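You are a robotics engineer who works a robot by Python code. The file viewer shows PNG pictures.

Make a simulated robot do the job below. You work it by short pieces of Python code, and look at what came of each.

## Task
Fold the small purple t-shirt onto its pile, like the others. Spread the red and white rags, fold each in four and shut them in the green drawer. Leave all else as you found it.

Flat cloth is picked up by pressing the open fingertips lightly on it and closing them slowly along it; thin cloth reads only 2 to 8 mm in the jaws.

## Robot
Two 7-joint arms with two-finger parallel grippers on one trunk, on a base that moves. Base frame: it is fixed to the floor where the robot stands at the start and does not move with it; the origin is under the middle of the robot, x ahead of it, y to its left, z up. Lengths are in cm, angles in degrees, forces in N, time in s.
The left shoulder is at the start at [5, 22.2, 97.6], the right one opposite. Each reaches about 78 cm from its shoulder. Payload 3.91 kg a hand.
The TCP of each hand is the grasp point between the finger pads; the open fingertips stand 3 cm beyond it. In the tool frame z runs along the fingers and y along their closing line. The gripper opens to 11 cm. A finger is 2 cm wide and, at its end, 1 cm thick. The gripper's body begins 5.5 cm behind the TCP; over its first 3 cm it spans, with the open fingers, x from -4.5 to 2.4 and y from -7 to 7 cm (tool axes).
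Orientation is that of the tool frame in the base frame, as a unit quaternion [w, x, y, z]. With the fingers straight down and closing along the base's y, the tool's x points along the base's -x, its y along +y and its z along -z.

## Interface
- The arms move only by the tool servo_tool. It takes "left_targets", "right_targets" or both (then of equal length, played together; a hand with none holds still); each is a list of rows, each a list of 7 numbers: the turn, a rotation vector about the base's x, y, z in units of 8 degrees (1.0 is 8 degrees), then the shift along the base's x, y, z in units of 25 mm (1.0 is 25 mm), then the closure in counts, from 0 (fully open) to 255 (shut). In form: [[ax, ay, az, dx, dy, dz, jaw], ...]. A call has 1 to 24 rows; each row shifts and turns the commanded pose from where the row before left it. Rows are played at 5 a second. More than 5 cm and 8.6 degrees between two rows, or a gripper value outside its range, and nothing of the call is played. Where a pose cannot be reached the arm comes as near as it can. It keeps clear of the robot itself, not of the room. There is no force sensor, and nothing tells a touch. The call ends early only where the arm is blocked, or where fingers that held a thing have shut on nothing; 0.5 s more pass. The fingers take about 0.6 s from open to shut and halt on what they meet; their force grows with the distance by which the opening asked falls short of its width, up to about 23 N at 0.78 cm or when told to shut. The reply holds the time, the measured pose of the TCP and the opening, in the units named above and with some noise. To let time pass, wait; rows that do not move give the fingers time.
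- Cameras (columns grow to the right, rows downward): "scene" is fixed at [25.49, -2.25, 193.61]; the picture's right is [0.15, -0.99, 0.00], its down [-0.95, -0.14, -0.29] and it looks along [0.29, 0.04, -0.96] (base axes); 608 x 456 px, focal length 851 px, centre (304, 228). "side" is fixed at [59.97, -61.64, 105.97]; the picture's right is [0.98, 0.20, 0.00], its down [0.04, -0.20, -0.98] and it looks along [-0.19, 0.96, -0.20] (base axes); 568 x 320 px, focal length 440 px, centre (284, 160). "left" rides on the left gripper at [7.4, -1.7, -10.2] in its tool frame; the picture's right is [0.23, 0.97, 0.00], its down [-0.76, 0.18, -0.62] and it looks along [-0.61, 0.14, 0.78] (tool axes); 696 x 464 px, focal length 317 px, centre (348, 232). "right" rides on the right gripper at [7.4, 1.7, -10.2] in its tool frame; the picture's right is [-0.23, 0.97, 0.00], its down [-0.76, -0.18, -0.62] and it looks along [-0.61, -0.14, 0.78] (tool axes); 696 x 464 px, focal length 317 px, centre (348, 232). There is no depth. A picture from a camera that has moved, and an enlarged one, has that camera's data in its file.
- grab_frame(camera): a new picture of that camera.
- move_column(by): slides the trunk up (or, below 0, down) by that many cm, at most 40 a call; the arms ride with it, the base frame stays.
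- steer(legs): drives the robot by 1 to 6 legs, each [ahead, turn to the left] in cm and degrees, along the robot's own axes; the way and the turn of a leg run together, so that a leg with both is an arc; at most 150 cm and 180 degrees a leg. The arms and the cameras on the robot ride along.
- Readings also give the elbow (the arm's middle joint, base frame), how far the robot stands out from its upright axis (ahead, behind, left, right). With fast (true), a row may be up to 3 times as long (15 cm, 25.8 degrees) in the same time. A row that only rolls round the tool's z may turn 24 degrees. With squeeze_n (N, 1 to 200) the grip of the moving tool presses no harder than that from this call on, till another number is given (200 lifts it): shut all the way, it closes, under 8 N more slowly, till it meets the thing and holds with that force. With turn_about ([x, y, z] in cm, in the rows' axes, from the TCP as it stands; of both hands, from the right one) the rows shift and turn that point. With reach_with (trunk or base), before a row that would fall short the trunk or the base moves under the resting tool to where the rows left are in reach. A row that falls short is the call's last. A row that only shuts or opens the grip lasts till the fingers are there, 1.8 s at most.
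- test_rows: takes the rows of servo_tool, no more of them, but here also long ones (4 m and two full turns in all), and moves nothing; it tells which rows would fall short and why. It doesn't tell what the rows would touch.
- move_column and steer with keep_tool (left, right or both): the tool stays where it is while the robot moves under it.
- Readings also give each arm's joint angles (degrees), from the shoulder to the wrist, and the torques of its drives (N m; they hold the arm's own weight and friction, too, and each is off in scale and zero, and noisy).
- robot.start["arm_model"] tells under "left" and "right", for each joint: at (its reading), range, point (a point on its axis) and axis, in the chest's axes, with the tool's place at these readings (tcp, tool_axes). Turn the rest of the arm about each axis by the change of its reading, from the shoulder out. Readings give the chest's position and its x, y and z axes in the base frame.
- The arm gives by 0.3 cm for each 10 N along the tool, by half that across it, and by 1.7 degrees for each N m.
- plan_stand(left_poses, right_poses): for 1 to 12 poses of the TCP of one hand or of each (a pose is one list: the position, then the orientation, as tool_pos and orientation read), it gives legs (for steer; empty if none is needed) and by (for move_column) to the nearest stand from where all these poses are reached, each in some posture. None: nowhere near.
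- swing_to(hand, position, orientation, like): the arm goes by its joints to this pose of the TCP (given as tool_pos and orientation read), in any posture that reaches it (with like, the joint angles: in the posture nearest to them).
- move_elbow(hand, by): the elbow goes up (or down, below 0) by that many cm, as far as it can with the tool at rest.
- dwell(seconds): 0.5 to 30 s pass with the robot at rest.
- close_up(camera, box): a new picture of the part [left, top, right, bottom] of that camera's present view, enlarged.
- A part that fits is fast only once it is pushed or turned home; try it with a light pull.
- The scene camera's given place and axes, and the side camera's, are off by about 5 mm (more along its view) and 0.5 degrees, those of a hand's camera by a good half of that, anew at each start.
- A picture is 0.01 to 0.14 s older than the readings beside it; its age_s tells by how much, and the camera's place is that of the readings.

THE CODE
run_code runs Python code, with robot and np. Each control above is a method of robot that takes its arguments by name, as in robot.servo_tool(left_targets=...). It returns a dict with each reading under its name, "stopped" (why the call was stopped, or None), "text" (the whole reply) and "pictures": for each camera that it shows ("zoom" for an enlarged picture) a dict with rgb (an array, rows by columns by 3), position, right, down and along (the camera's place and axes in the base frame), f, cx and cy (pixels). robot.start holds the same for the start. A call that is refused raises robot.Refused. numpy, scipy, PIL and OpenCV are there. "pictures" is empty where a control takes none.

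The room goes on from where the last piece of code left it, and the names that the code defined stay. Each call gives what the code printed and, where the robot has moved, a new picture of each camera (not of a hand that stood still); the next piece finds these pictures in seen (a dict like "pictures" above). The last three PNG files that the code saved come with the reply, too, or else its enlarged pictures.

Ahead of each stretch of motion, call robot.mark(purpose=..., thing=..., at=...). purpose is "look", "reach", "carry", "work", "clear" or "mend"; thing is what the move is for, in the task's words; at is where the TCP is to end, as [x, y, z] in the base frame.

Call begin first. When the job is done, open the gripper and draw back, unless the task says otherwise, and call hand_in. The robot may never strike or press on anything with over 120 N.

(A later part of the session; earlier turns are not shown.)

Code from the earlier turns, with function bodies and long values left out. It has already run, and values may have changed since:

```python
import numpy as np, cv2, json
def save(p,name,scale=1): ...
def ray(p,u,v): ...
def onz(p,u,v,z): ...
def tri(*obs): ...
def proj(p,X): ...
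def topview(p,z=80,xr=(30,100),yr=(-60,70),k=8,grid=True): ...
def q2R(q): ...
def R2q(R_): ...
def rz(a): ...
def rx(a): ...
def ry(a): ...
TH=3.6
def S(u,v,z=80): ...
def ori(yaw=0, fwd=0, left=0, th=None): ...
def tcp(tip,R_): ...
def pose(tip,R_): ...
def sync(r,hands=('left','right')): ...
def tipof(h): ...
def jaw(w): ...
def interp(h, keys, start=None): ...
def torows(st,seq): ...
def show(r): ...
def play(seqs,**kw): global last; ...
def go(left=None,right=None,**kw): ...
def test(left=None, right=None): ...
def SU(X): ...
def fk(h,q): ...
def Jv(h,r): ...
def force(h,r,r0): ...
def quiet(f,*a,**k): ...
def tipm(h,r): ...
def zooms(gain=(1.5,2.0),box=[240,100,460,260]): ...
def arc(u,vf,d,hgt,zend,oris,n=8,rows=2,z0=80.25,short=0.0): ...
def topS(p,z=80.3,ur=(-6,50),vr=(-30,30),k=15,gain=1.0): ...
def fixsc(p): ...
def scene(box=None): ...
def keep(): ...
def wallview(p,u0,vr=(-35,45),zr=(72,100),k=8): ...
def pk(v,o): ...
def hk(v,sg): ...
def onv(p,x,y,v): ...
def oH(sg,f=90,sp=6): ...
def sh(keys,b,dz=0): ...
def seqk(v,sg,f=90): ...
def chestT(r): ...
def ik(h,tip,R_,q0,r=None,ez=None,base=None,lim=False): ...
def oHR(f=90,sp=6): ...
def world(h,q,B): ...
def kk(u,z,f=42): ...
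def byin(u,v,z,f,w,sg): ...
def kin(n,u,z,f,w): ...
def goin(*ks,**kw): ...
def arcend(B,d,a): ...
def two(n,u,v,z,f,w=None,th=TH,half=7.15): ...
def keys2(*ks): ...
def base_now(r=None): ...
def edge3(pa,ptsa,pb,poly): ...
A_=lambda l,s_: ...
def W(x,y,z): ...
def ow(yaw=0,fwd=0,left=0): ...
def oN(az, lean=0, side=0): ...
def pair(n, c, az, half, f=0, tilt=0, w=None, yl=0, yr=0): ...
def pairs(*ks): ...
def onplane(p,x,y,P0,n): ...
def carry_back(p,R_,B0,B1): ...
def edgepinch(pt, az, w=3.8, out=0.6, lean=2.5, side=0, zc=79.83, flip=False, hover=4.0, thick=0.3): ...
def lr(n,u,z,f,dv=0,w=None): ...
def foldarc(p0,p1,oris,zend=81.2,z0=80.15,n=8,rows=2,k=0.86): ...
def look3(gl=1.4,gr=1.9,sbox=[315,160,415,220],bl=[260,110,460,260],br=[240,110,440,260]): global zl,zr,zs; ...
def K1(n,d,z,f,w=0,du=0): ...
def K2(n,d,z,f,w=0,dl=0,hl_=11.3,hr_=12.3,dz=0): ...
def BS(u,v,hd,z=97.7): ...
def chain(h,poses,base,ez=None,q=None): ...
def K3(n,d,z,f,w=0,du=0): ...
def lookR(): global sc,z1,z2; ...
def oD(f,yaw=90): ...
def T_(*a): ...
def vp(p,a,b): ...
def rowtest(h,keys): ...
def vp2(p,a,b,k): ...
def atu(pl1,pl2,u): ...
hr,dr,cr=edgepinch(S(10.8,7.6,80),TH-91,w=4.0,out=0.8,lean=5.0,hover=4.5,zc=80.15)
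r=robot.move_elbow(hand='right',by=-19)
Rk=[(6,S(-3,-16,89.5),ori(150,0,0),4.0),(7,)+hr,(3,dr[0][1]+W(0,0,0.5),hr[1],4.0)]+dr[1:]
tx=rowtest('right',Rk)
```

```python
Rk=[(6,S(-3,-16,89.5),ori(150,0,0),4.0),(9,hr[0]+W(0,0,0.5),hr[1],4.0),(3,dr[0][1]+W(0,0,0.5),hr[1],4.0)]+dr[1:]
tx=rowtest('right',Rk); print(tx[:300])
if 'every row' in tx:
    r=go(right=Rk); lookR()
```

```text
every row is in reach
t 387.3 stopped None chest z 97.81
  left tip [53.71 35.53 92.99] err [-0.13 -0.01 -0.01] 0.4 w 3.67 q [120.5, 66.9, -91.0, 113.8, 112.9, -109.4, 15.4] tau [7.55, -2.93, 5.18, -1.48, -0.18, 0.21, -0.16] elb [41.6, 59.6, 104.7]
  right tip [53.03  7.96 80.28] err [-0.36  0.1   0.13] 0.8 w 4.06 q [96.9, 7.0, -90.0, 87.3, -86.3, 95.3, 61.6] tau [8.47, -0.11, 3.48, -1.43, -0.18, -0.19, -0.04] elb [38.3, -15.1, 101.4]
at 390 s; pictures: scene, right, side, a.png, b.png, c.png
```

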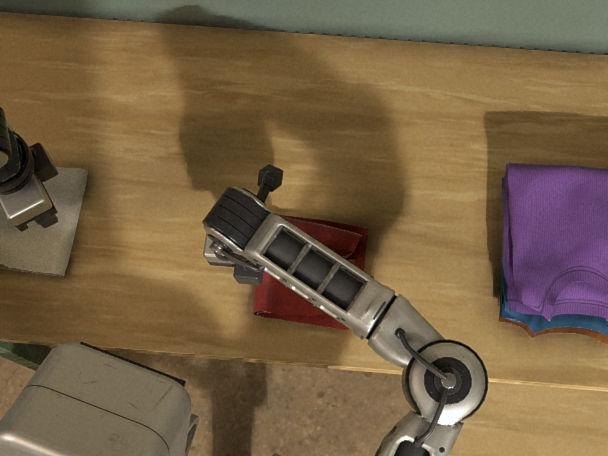

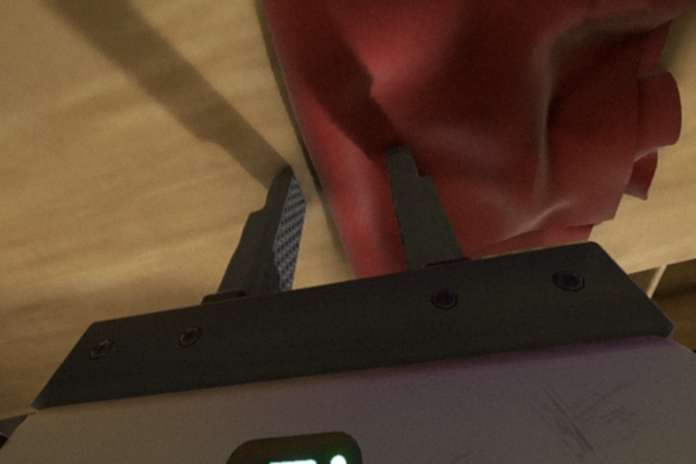

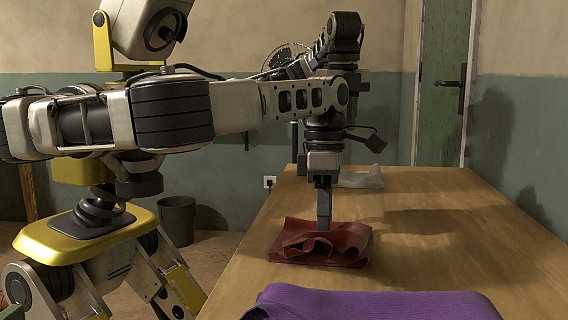

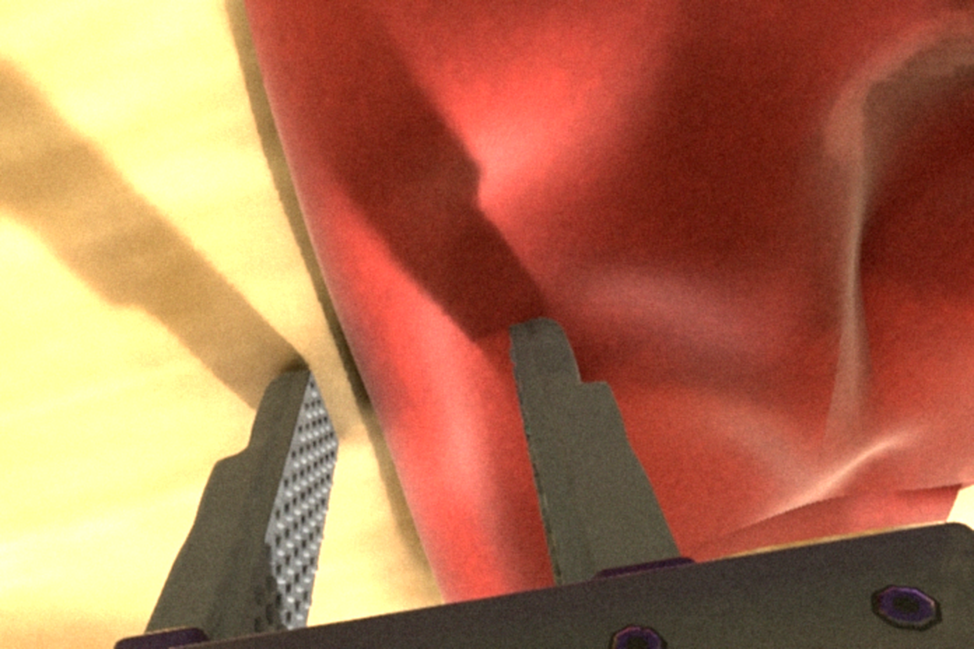

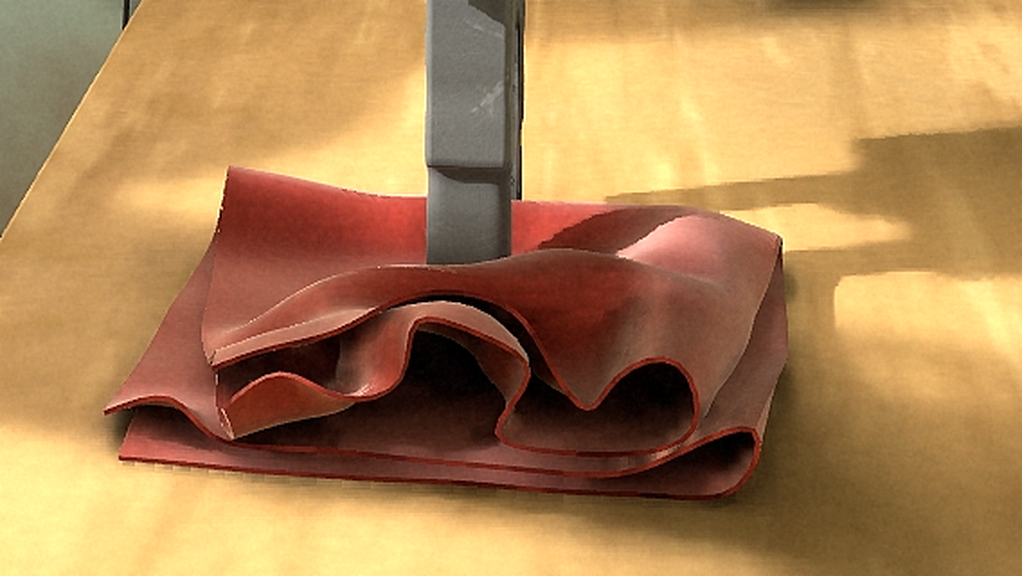

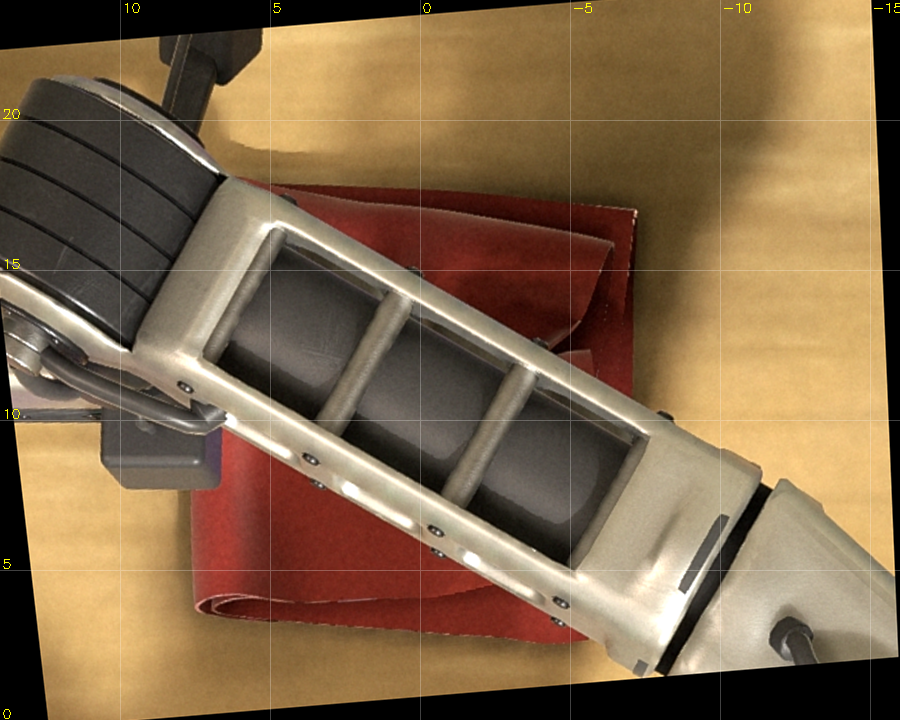

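```python
robot.mark(purpose='reach',thing='red rag',at=tcp(cr[0][1],hr[1]).tolist())
r=go(right=[(8,cr[0][1]+W(0,0,0.1),hr[1],0.8),(2,None,None,0)]); print(SU(tipof('right'))); lookR()
```

```text
t 393.6 stopped None chest z 97.8
  left tip [53.71 35.54 92.98] err [-0.13  0.   -0.02] 0.4 w 3.67 q [120.5, 66.9, -91.0, 113.8, 112.9, -109.4, 15.4] tau [8.09, -3.02, 5.26, -1.36, -0.17, 0.08, -0.2] elb [41.6, 59.6, 104.6]
  right tip [53.1   6.25 80.52] err [-0.37  0.09  0.19] 0.8 w 0.67 q [97.1, 9.8, -89.9, 88.8, -86.3, 95.5, 60.2] tau [8.73, -0.17, 3.29, -0.94, 0.12, -0.13, 0.0] elb [37.8, -16.5, 101.5]
[10.75  4.7  80.33]
at 394 s; pictures: scene, right, side, a.png, b.png, c.png
```

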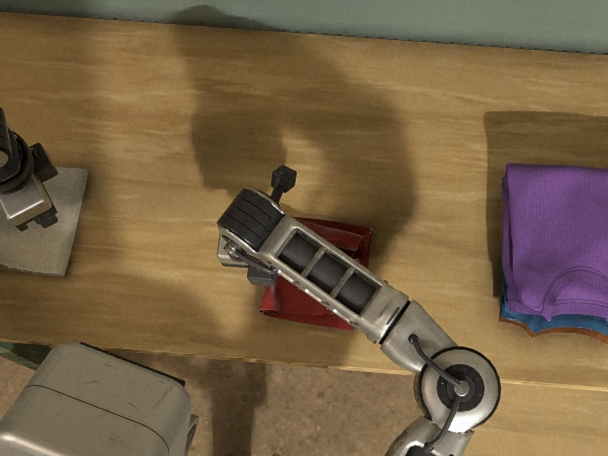

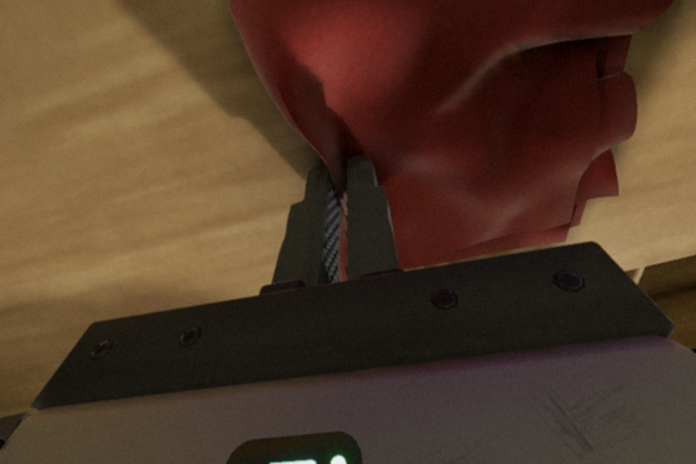

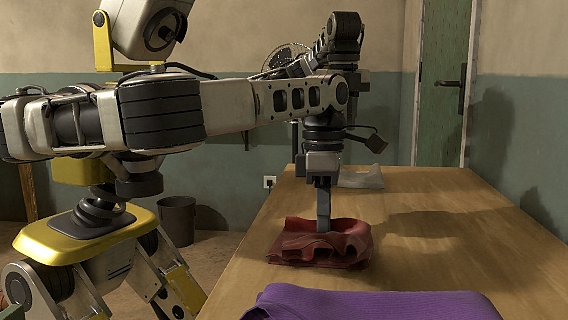

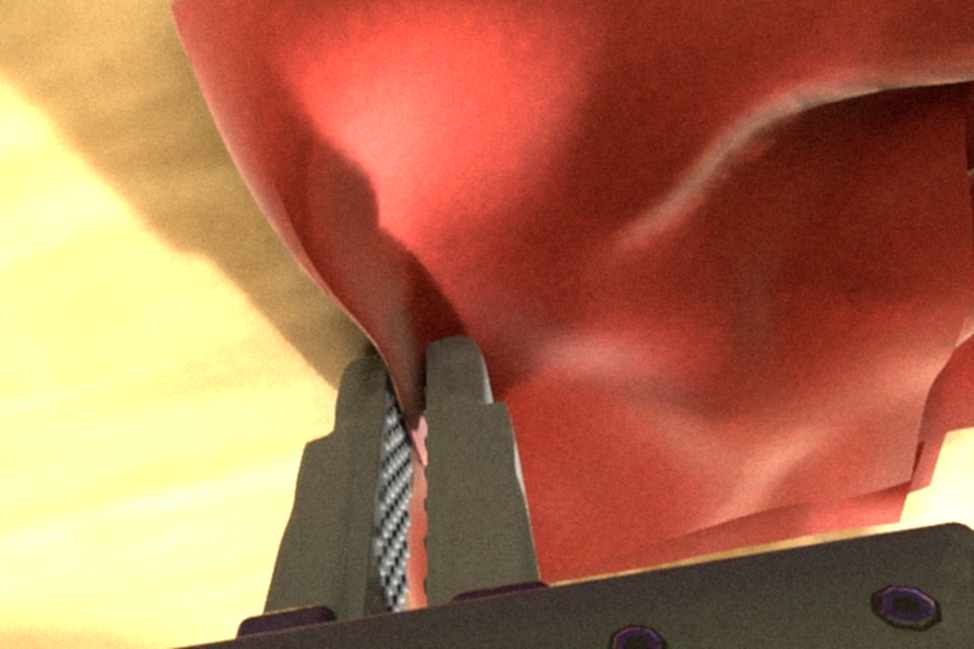

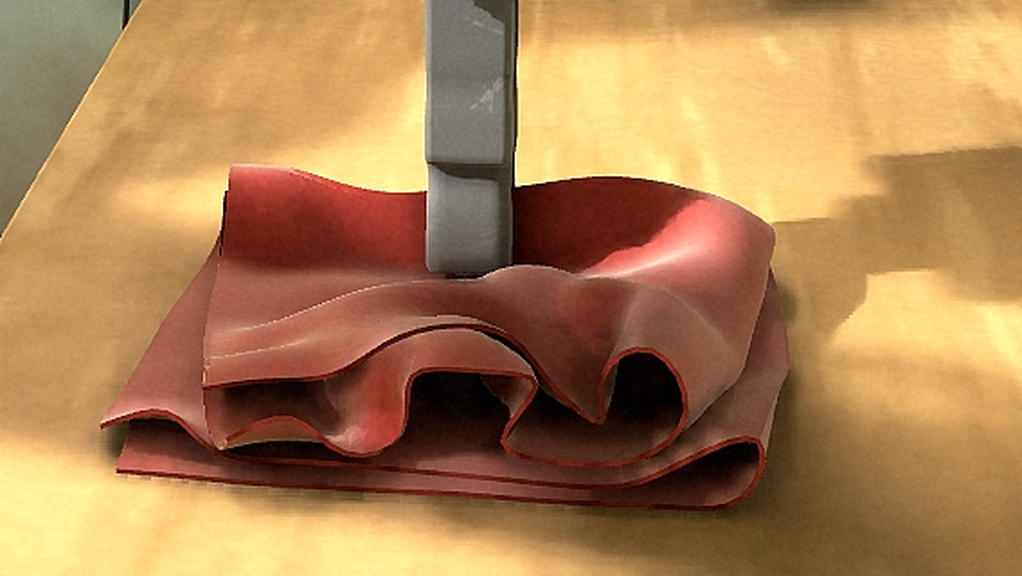

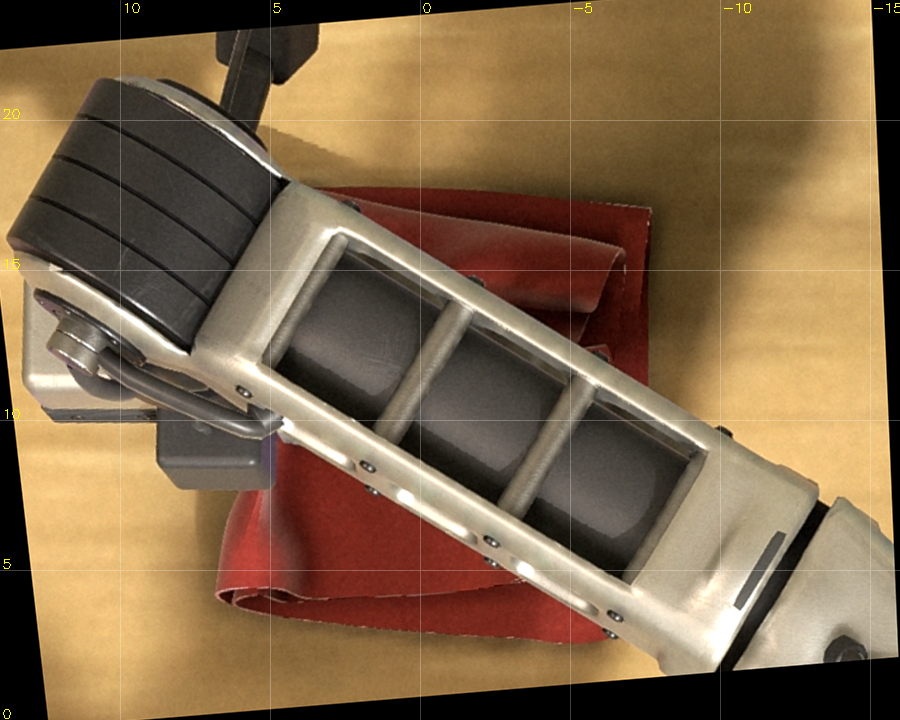

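```python
Rh=ori(180,0,0,th=TH)
Rk=[(2,S(10.7,4.3,82.5),Rh,0),(4,S(10.5,0.5,89.5),Rh,0),(4,S(9,-4,96),Rh,0)]
robot.mark(purpose='carry',thing='red rag',at=tcp(S(-15,-31.5,69),ori(180,0,35)).tolist())
tx=rowtest('right',Rk); print(tx[:300])
if 'every row' in tx:
    r=go(right=Rk)
    z1=robot.close_up(camera='right',box=[150,0,600,300])['pictures']['zoom']; save(np.clip(z1['rgb']*2.0,0,255),'a.png',1.4)
    z2=robot.close_up(camera='side',box=[220,130,420,280])['pictures']['zoom']; save(np.clip(z2['rgb']*1.6,0,255),'b.png',1.8)
    z3=robot.close_up(camera='left',box=[0,150,300,350])['pictures']['zoom']; save(np.clip(z3['rgb']*1.6,0,255),'c.png',1.2)
```

```text
every row is in reach
t 396.1 stopped None chest z 97.7
  left tip [53.74 35.55 92.97] err [-0.1   0.01 -0.03] 0.4 w 3.67 q [120.6, 66.8, -90.9, 113.7, 113.0, -109.5, 15.4] tau [8.37, -3.8, 4.86, -1.91, -0.16, 0.04, -0.19] elb [41.6, 59.6, 104.6]
  right tip [51.84 -2.52 95.96] err [-0.41  0.12 -0.04] 0.5 w 0.36 q [116.7, 23.4, -88.7, 84.5, -66.8, 103.5, 44.3] tau [9.68, -0.53, 3.79, -2.77, -0.06, 0.0, -0.01] elb [31.7, -21.9, 110.4]
at 398 s; pictures: scene, right, side, a.png, b.png, c.png
```

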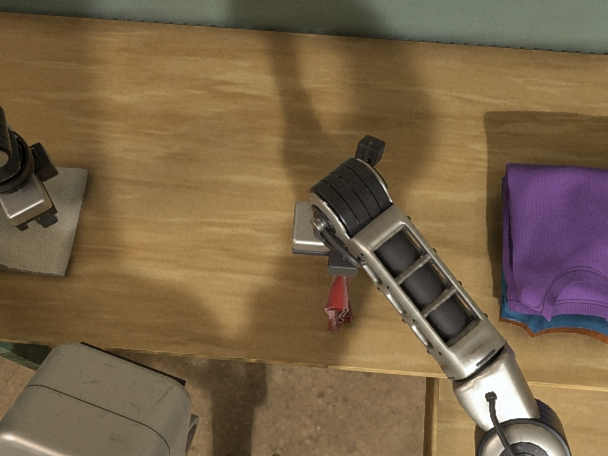

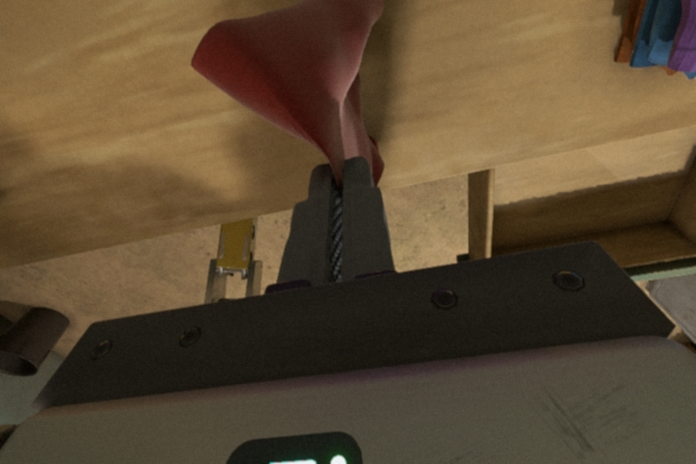

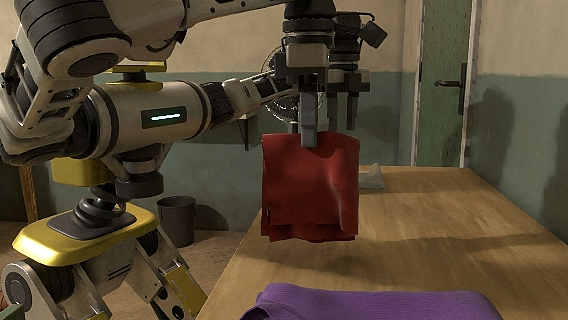

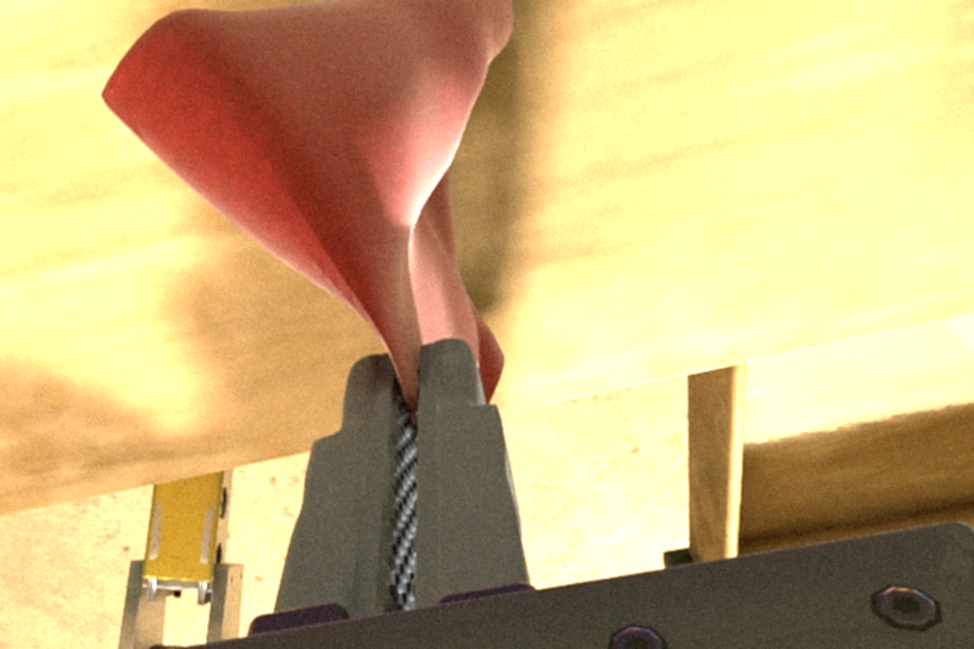

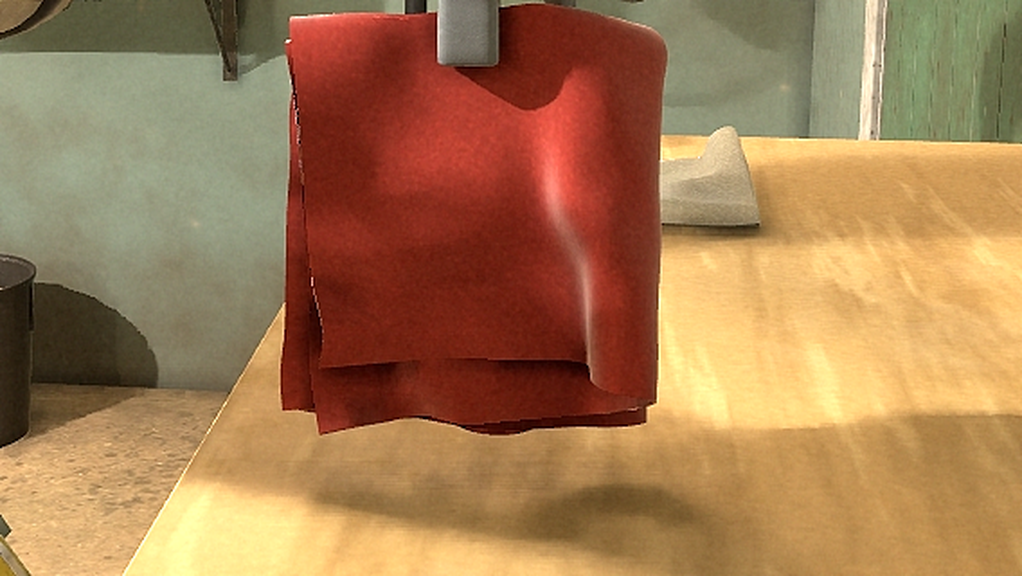

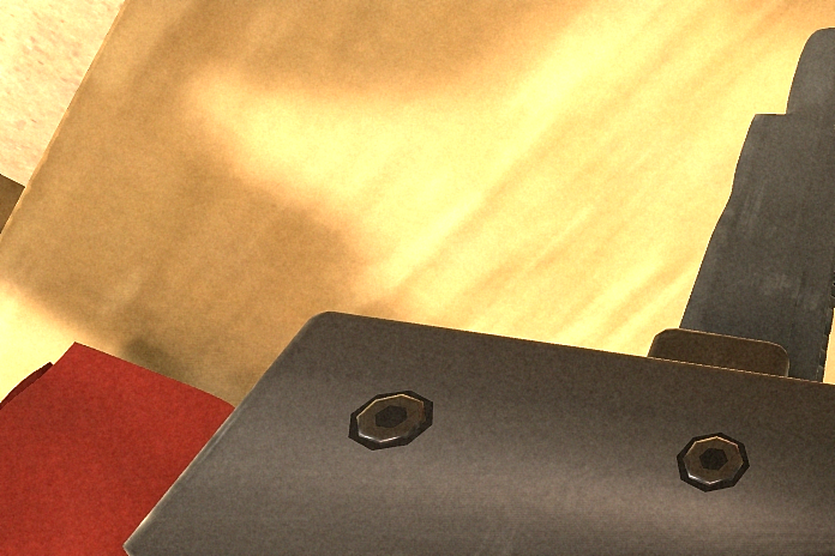

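```python
def oL(f): return ori(180,0,f)
Rk=[(8,S(-13,-15,95.5),oL(6),0),(4,S(-15,-21.5,89.5),oL(14),0),(4,S(-15,-23.0,82.5),oL(22),0)]
nxt=[(1,S(-15,-24.7,79.8),oL(25),0),(1,S(-15,-31,72.5),oL(33),0),(1,S(-15,-34,69.3),oL(35),0),(1,S(-15,-38,71),oL(35),0)]
tx=rowtest('right',Rk+nxt); print(tx[:400])
if 'every row' in tx:
    r=go(right=Rk)
    z1=robot.grab_frame(camera='right')['pictures']['right']; save(np.clip(z1['rgb']*1.7,0,255),'a.png',1.6)
    sc=scene([380,330,608,456]); save(np.clip(sc['rgb']*1.4,0,255),'b.png',1.5)
```

```text
every row is in reach
t 402.0 stopped None chest z 97.71
  left tip [53.73 35.54 92.97] err [-0.11  0.   -0.03] 0.4 w 3.67 q [120.6, 66.8, -90.9, 113.7, 113.0, -109.5, 15.4] tau [7.89, -3.41, 4.78, -1.55, -0.2, 0.05, -0.12] elb [41.6, 59.6, 104.6]
  right tip [ 29.14 -23.    82.41] err [-0.36  0.11 -0.08] 0.7 w 0.36 q [101.3, 95.6, -90.0, 120.5, -63.4, 97.0, 8.7] tau [3.61, -2.21, 3.98, -0.72, 0.45, -0.2, 0.02] elb [1.2, -33.6, 97.5]
at 403 s; pictures: scene, right, side, a.png, b.png
```

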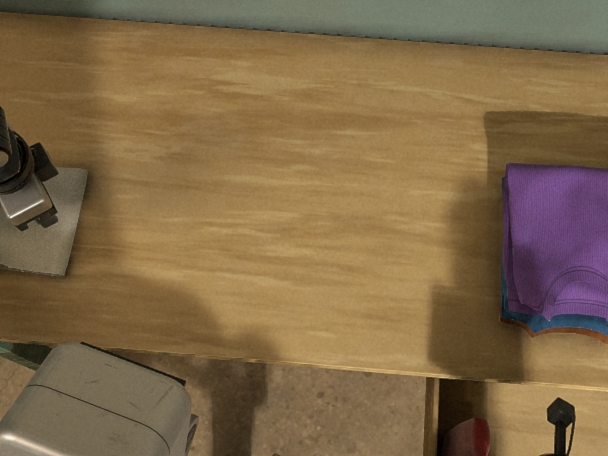

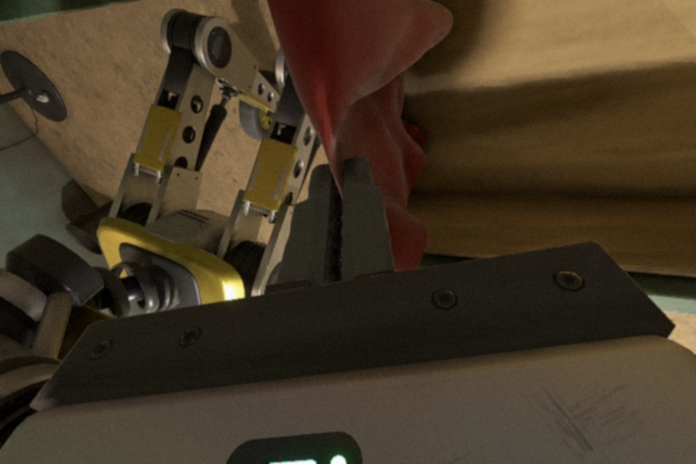

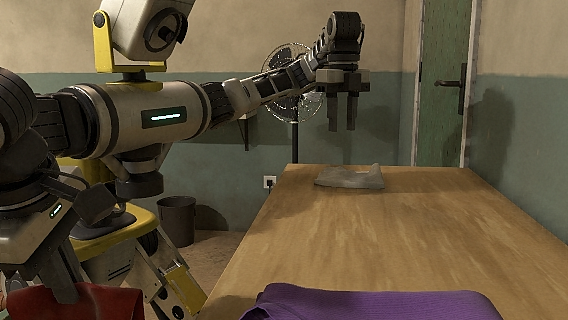

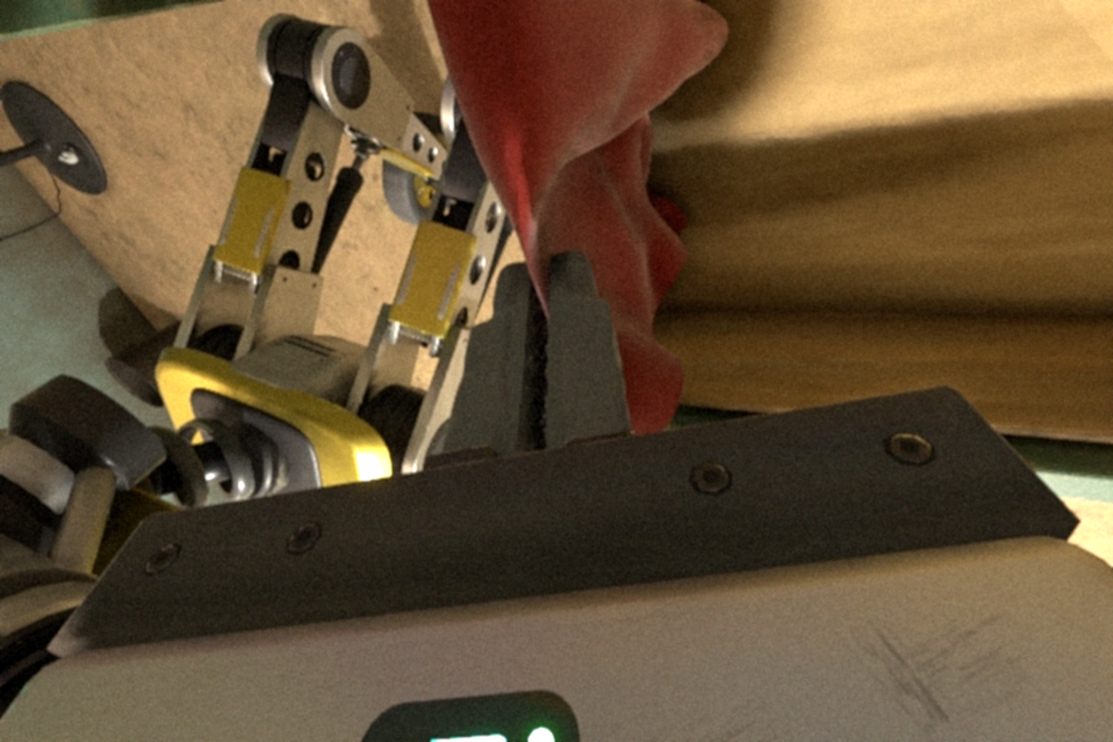

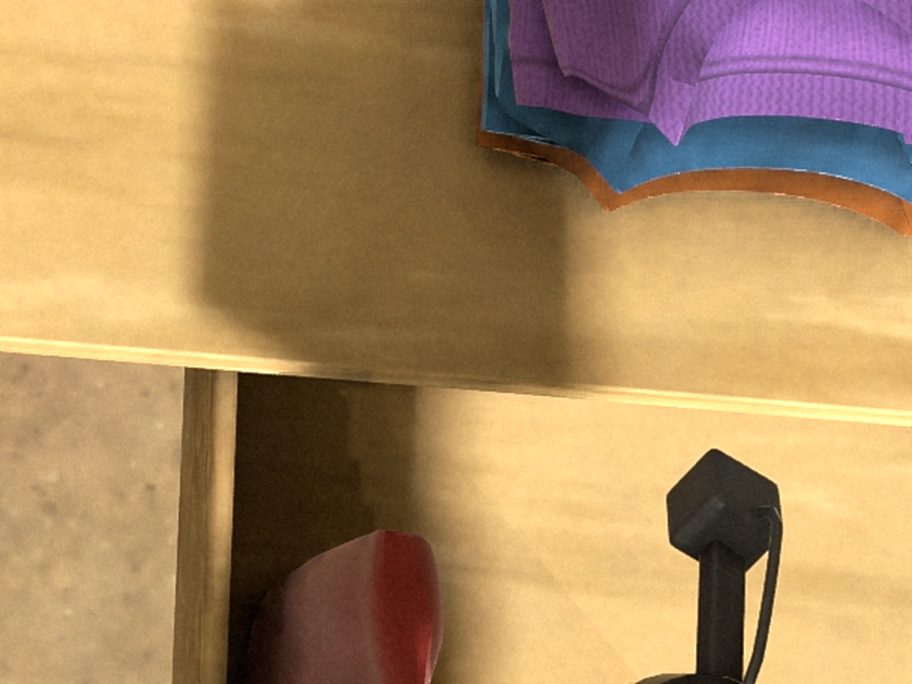

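```python
Rk=[(2,S(-15,-24.9,80.1),oL(25),0),(3,S(-15,-28.2,76.6),oL(29),0),(3,S(-15,-31.6,72.7),oL(33),0),(3,S(-15,-33.8,69.6),oL(36),0)]
tx=rowtest('right',Rk); print(tx[:400])
if 'every row' in tx:
    r=go(right=Rk)
    z1=robot.grab_frame(camera='right')['pictures']['right']; save(np.clip(z1['rgb']*2.0,0,255),'a.png',1.6)
    sc=scene([380,330,608,456]); save(np.clip(sc['rgb']*1.8,0,255),'b.png',1.5)
    save(topS(z1,67.6,(-28,-2),(-45,-15),28,2.2),'c.png')
```

```text
every row is in reach
t 405.6 stopped None chest z 97.71
  left tip [53.73 35.54 92.97] err [-0.11  0.   -0.03] 0.4 w 3.67 q [120.6, 66.8, -90.9, 113.7, 113.0, -109.5, 15.4] tau [7.93, -3.57, 5.26, -1.5, -0.15, 0.08, -0.19] elb [41.6, 59.6, 104.6]
  right tip [ 29.81 -33.77  69.47] err [-0.36  0.11 -0.13] 0.5 w 0.36 q [84.1, 85.8, -103.9, 80.7, -54.9, 87.8, -31.3] tau [5.5, 1.27, 4.06, -0.58, 0.56, 0.23, 0.03] elb [6.0, -34.7, 96.8]
at 406 s; pictures: scene, right, side, a.png, b.png, c.png
```

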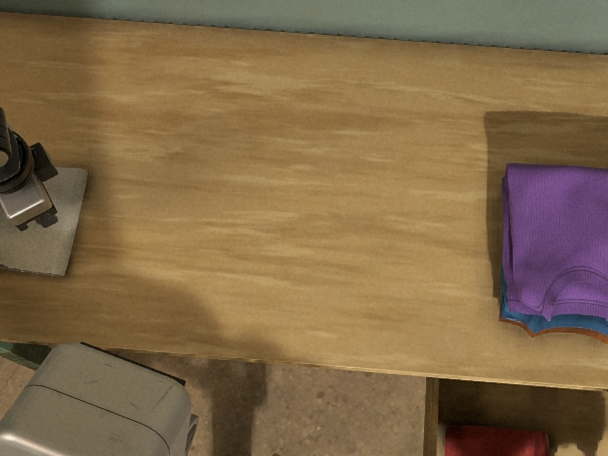

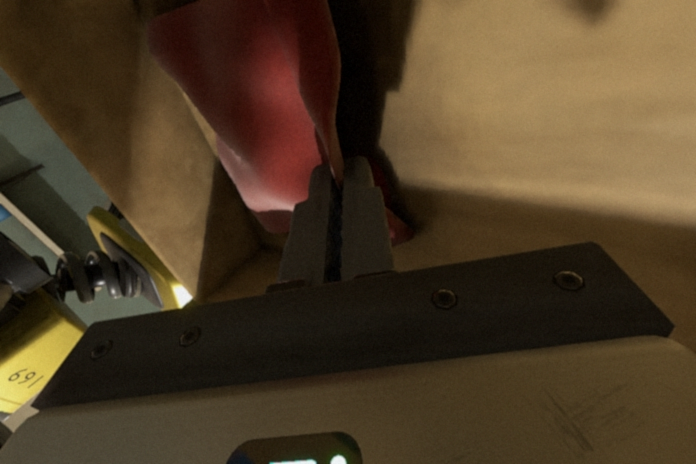

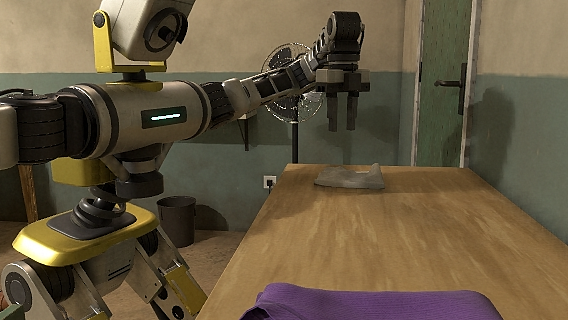

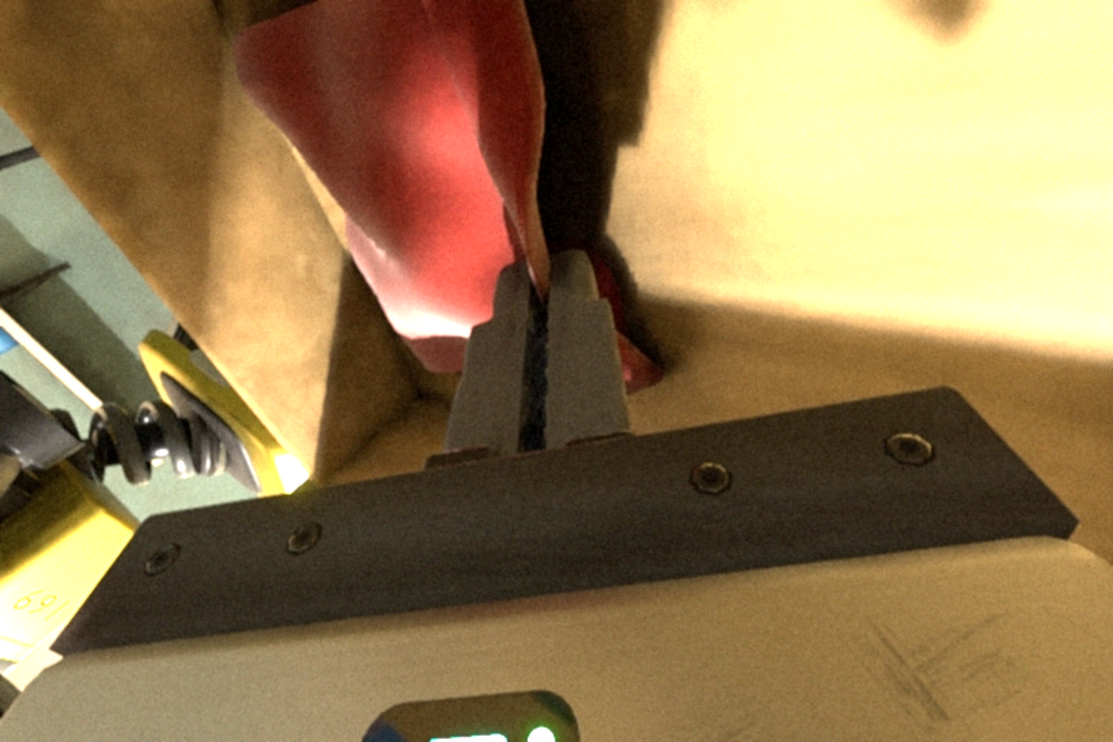

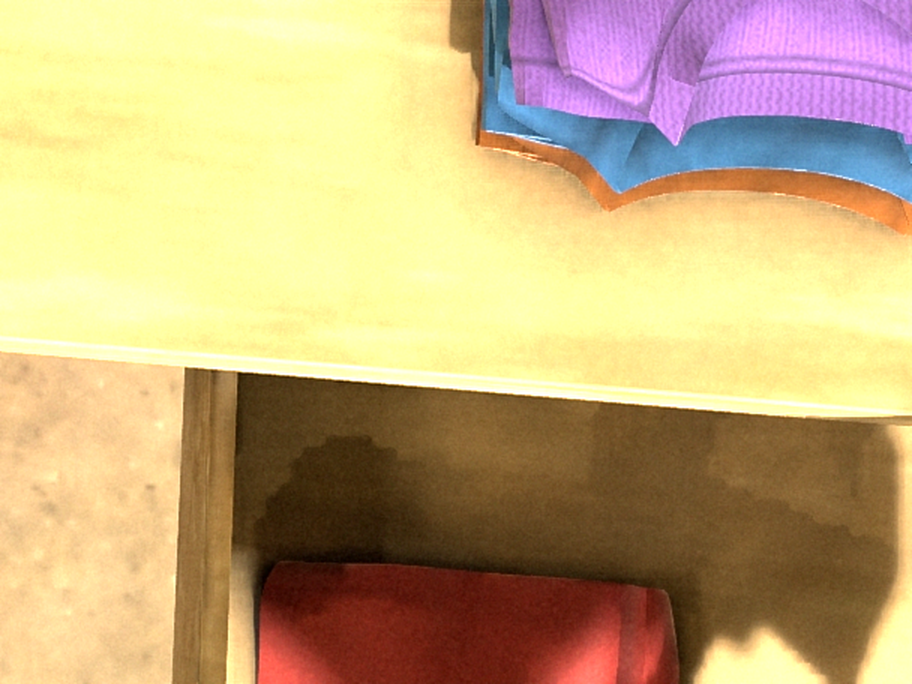

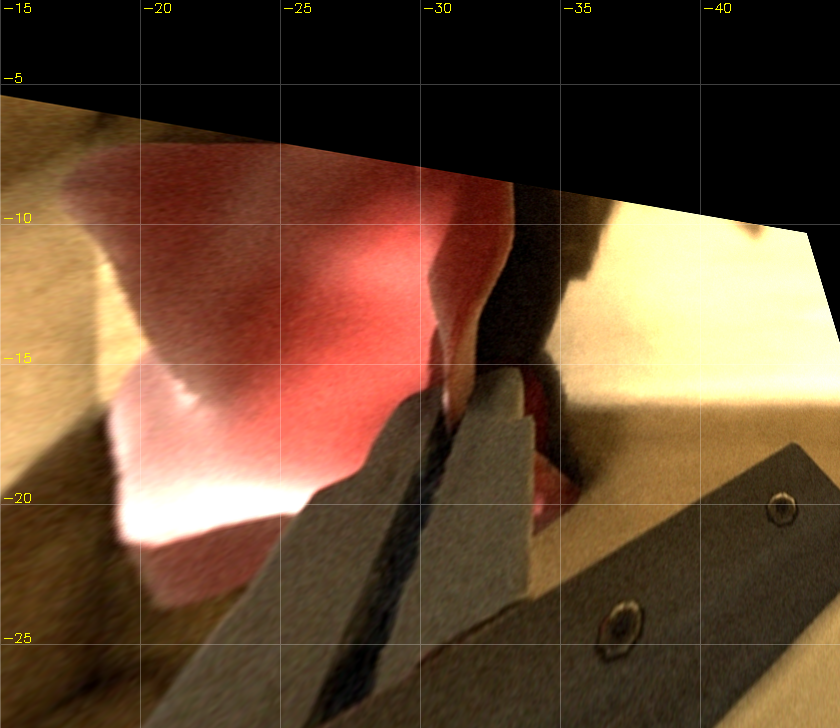

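```python
z1=robot.close_up(camera='right',box=[300,110,480,280])['pictures']['zoom']; g=z1['rgb'].astype(float); save(np.clip(255*(g/110)**0.8,0,255),'a.png',1.6)
z2=robot.close_up(camera='right',box=[130,0,350,260])['pictures']['zoom']; g=z2['rgb'].astype(float); save(np.clip(255*(g/170)**0.8,0,255),'b.png',1.6)
sc=scene([425,400,575,456]); g=sc['rgb'].astype(float); save(np.clip(255*(g/160)**0.8,0,255),'c.png',1.6)
```

```text
at 406 s; pictures: a.png, b.png, c.png
```

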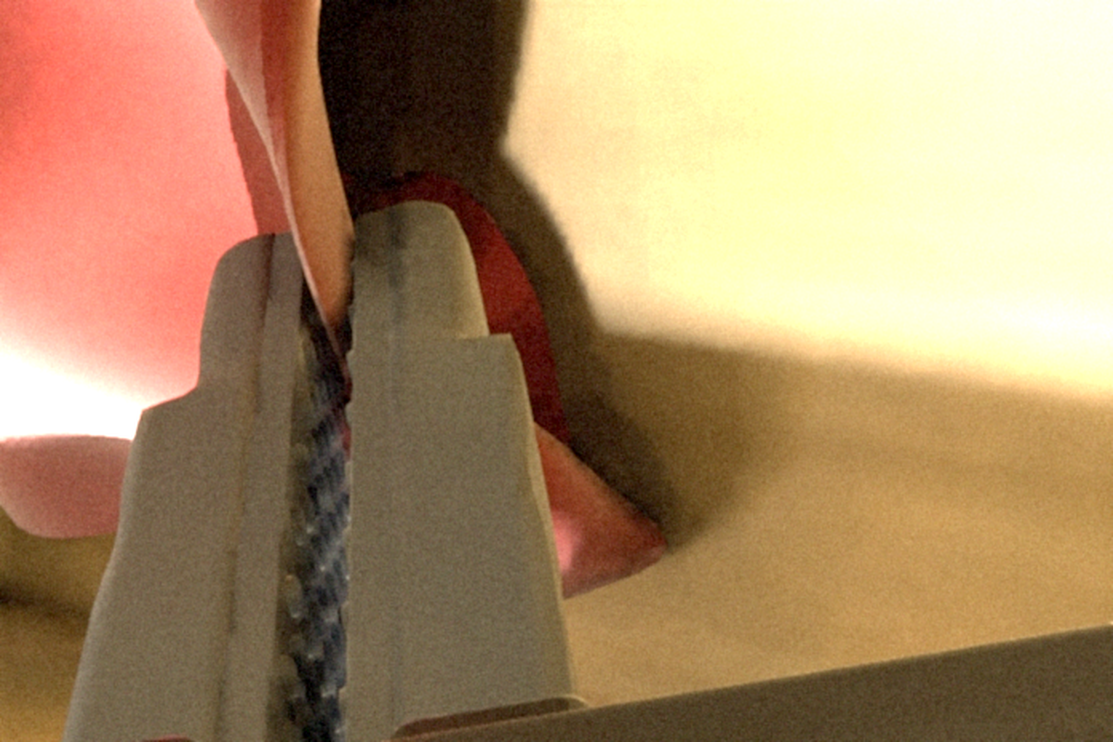

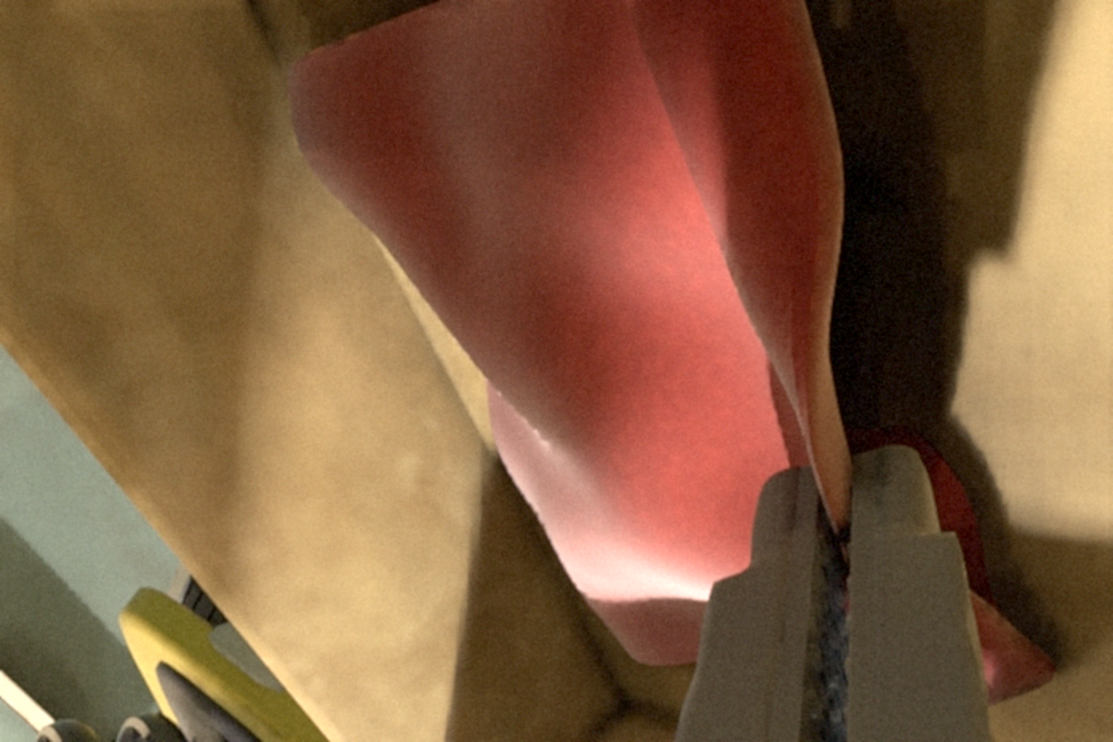

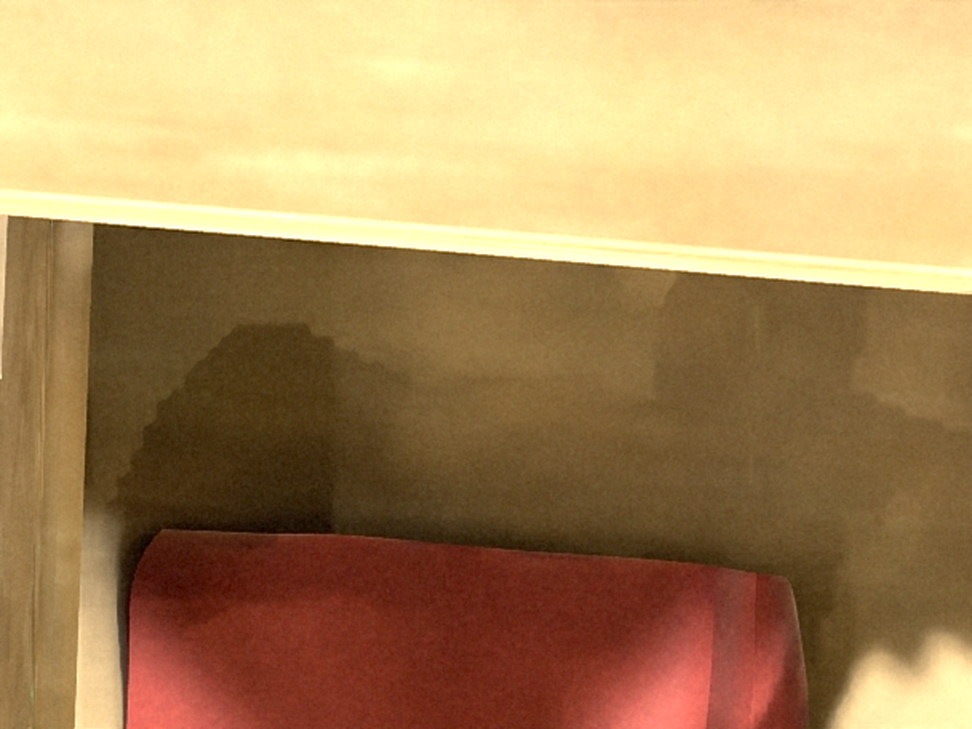

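```python
print('cam',SU(z1['position']))
for nm,(x,y) in dict(tip=(665,545),base=(565,597),dark1=(430,175),dark2=(540,310),dark3=(568,440)).items():
    print(nm,[SU(onz(z1,x/1.6,y/1.6,z)).round(1).tolist() for z in (67.0,68,69,70)])
for P_ in [(-22.3,-35,71.3),(-22.3,-35,69.5),(-22.3,-35,67.5),(-19,-35,71.3)]:
    print(P_,proj(z1,S(*P_))*1.6)
for z in (67,68,69): print(z,SU(onz(sc,128/1.6,680/1.6,z)),SU(onz(sc,160/1.6,530/1.6,z)),SU(onz(sc,790/1.6,580/1.6,z+3)))
for nm,(x,y) in dict(farcorner=(295,70),mid=(490,385),near1=(585,600),near2=(640,662),floorcorner=(620,710),floorline=(492,455),fl2=(378,240)).items():
    print(nm,[SU(onz(z2,x/1.6,y/1.6,z)).round(1).tolist() for z in (66.9,68,69)])
```

```text
cam [ -8.17 -42.87  79.25]
tip [[-20.2, -35.3, 67.0], [-19.3, -36.0, 68.0], [-18.3, -36.6, 69.0], [-17.3, -37.2, 70.0]]
base [[-21.8, -33.6, 67.0], [-20.7, -34.3, 68.0], [-19.6, -35.1, 69.0], [-18.4, -35.8, 70.0]]
dark1 [[-15.1, -32.8, 67.0], [-14.5, -33.6, 68.0], [-14.0, -34.4, 69.0], [-13.4, -35.3, 70.0]]
dark2 [[-16.8, -34.0, 67.0], [-16.1, -34.8, 68.0], [-15.4, -35.5, 69.0], [-14.7, -36.2, 70.0]]
dark3 [[-18.8, -34.1, 67.0], [-17.9, -34.8, 68.0], [-17.1, -35.5, 69.0], [-16.2, -36.2, 70.0]]
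(-22.3, -35, 71.3) [502.14647572 871.27812529]
(-22.3, -35, 69.5) [572.51858634 770.8789084 ]
(-22.3, -35, 67.5) [642.32216897 671.29080493]
(-19, -35, 71.3) [450.21637497 688.85874664]
67 [-10.94 -20.98  67.  ] [ -7.62 -21.58  67.  ] [ -7.79 -34.83  70.  ]
68 [-10.99 -20.83  68.  ] [ -7.7  -21.42  68.  ] [ -7.87 -34.56  71.  ]
69 [-11.05 -20.67  69.  ] [ -7.78 -21.26  69.  ] [ -7.95 -34.29  72.  ]
farcorner [[-7.2, -17.4, 66.9], [-7.3, -19.7, 68.0], [-7.4, -21.7, 69.0]]
mid [[-14.9, -19.0, 66.9], [-14.3, -21.1, 68.0], [-13.7, -23.0, 69.0]]
near1 [[-22.3, -18.1, 66.9], [-21.1, -20.3, 68.0], [-19.9, -22.3, 69.0]]
near2 [[-24.6, -19.6, 66.9], [-23.1, -21.6, 68.0], [-21.8, -23.5, 69.0]]
floorcorner [[-27.8, -16.5, 66.9], [-26.0, -18.8, 68.0], [-24.5, -21.0, 69.0]]
floorline [[-17.2, -17.0, 66.9], [-16.4, -19.3, 68.0], [-15.6, -21.4, 69.0]]
fl2 [[-11.0, -17.1, 66.9], [-10.8, -19.4, 68.0], [-10.5, -21.4, 69.0]]
at 406 s; pictures: none, as the robot has not moved
```

```python
def oY(y,f): return ori(y,0,f)
A_k=[(1,S(-14.5,-30.5,78),oY(180,25),0),(1,S(-14.5,-29,84.5),oY(180,15),0),(1,S(-14.5,-29,84.5),oY(120,15),0),(1,S(-14.3,-28,84.5),oY(60,20),0),(1,S(-14,-24,84),oY(0,28),0),(1,S(-14,-26,81),oY(0,30),0),(1,S(-14,-34.5,70),oY(0,35),0),(1,S(-14,-38,72),oY(0,35),0)]
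t=test(None,A_k); chain('right',[(str(i),k[1],k[2]) for i,k in enumerate(A_k)],base_now())
B_k=[(1,S(-14.5,-33,78),oY(180,20),0),(1,S(-14.5,-38,84.5),oY(180,0),0),(1,S(-15,-45,84),oY(180,-20),0),(1,S(-15,-43,81),oY(180,-25),0),(1,S(-15,-34.5,70),oY(180,-35),0),(1,S(-15,-30.5,72),oY(180,-35),0)]
t=test(None,B_k); chain('right',[(str(i),k[1],k[2]) for i,k in enumerate(B_k)],base_now())
```

```text
every row is in reach
   right 0 [ 94.  92. -93. 101. -65.  95. -10.] 0.0 [-42. -32.  98.]
   right 1 [101.  92. -85. 110. -69. 105.   3.] 0.0 [-42. -32.  98.]
   right 2 [101.  92. -85. 110. -69. 105.  63.] 0.0 [-42. -32.  98.]
   right 3 [100.  92. -85. 109. -65. 104. 123.] 0.0 [-42. -32.  98.]
   right 4 [ 10. 110. -14. 112. -44.  83. 172.] 0.01 [-42. -30. 108.]
   right 5 [  7. 106. -15. 107. -47.  83. 167.] 0.0 [-42. -31. 106.]
   right 6 [ 21.  77. -26.  78. -69.  99. 154.] 0.0 [-39. -32.  92.]
   right 7 [ 31.  74. -27.  67. -75. 109. 150.] 0.0 [-37. -33.  91.]
every row is in reach
   right 0 [ 94.  92. -92.  99. -70.  96. -11.] 0.0 [-42. -32.  98.]
   right 1 [101.  91. -84. 103. -86. 106.  -7.] 0.0 [-41. -32.  98.]
   right 2 [  99.   93.  -85.  106. -107.  100.  -11.] 0.0 [-42. -32.  98.]
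   right 3 [  96.   95.  -89.  115. -113.   96.   -2.] 0.0 [-44. -32.  98.]
   right 4 [  80.   88. -104.  133. -137.   91.   32.] 0.0 [-40. -33.  97.]
   right 5 [  82.   84. -102.  140. -134.  100.   38.] 0.0 [-38. -33.  97.]
at 406 s; pictures: scene, side
```

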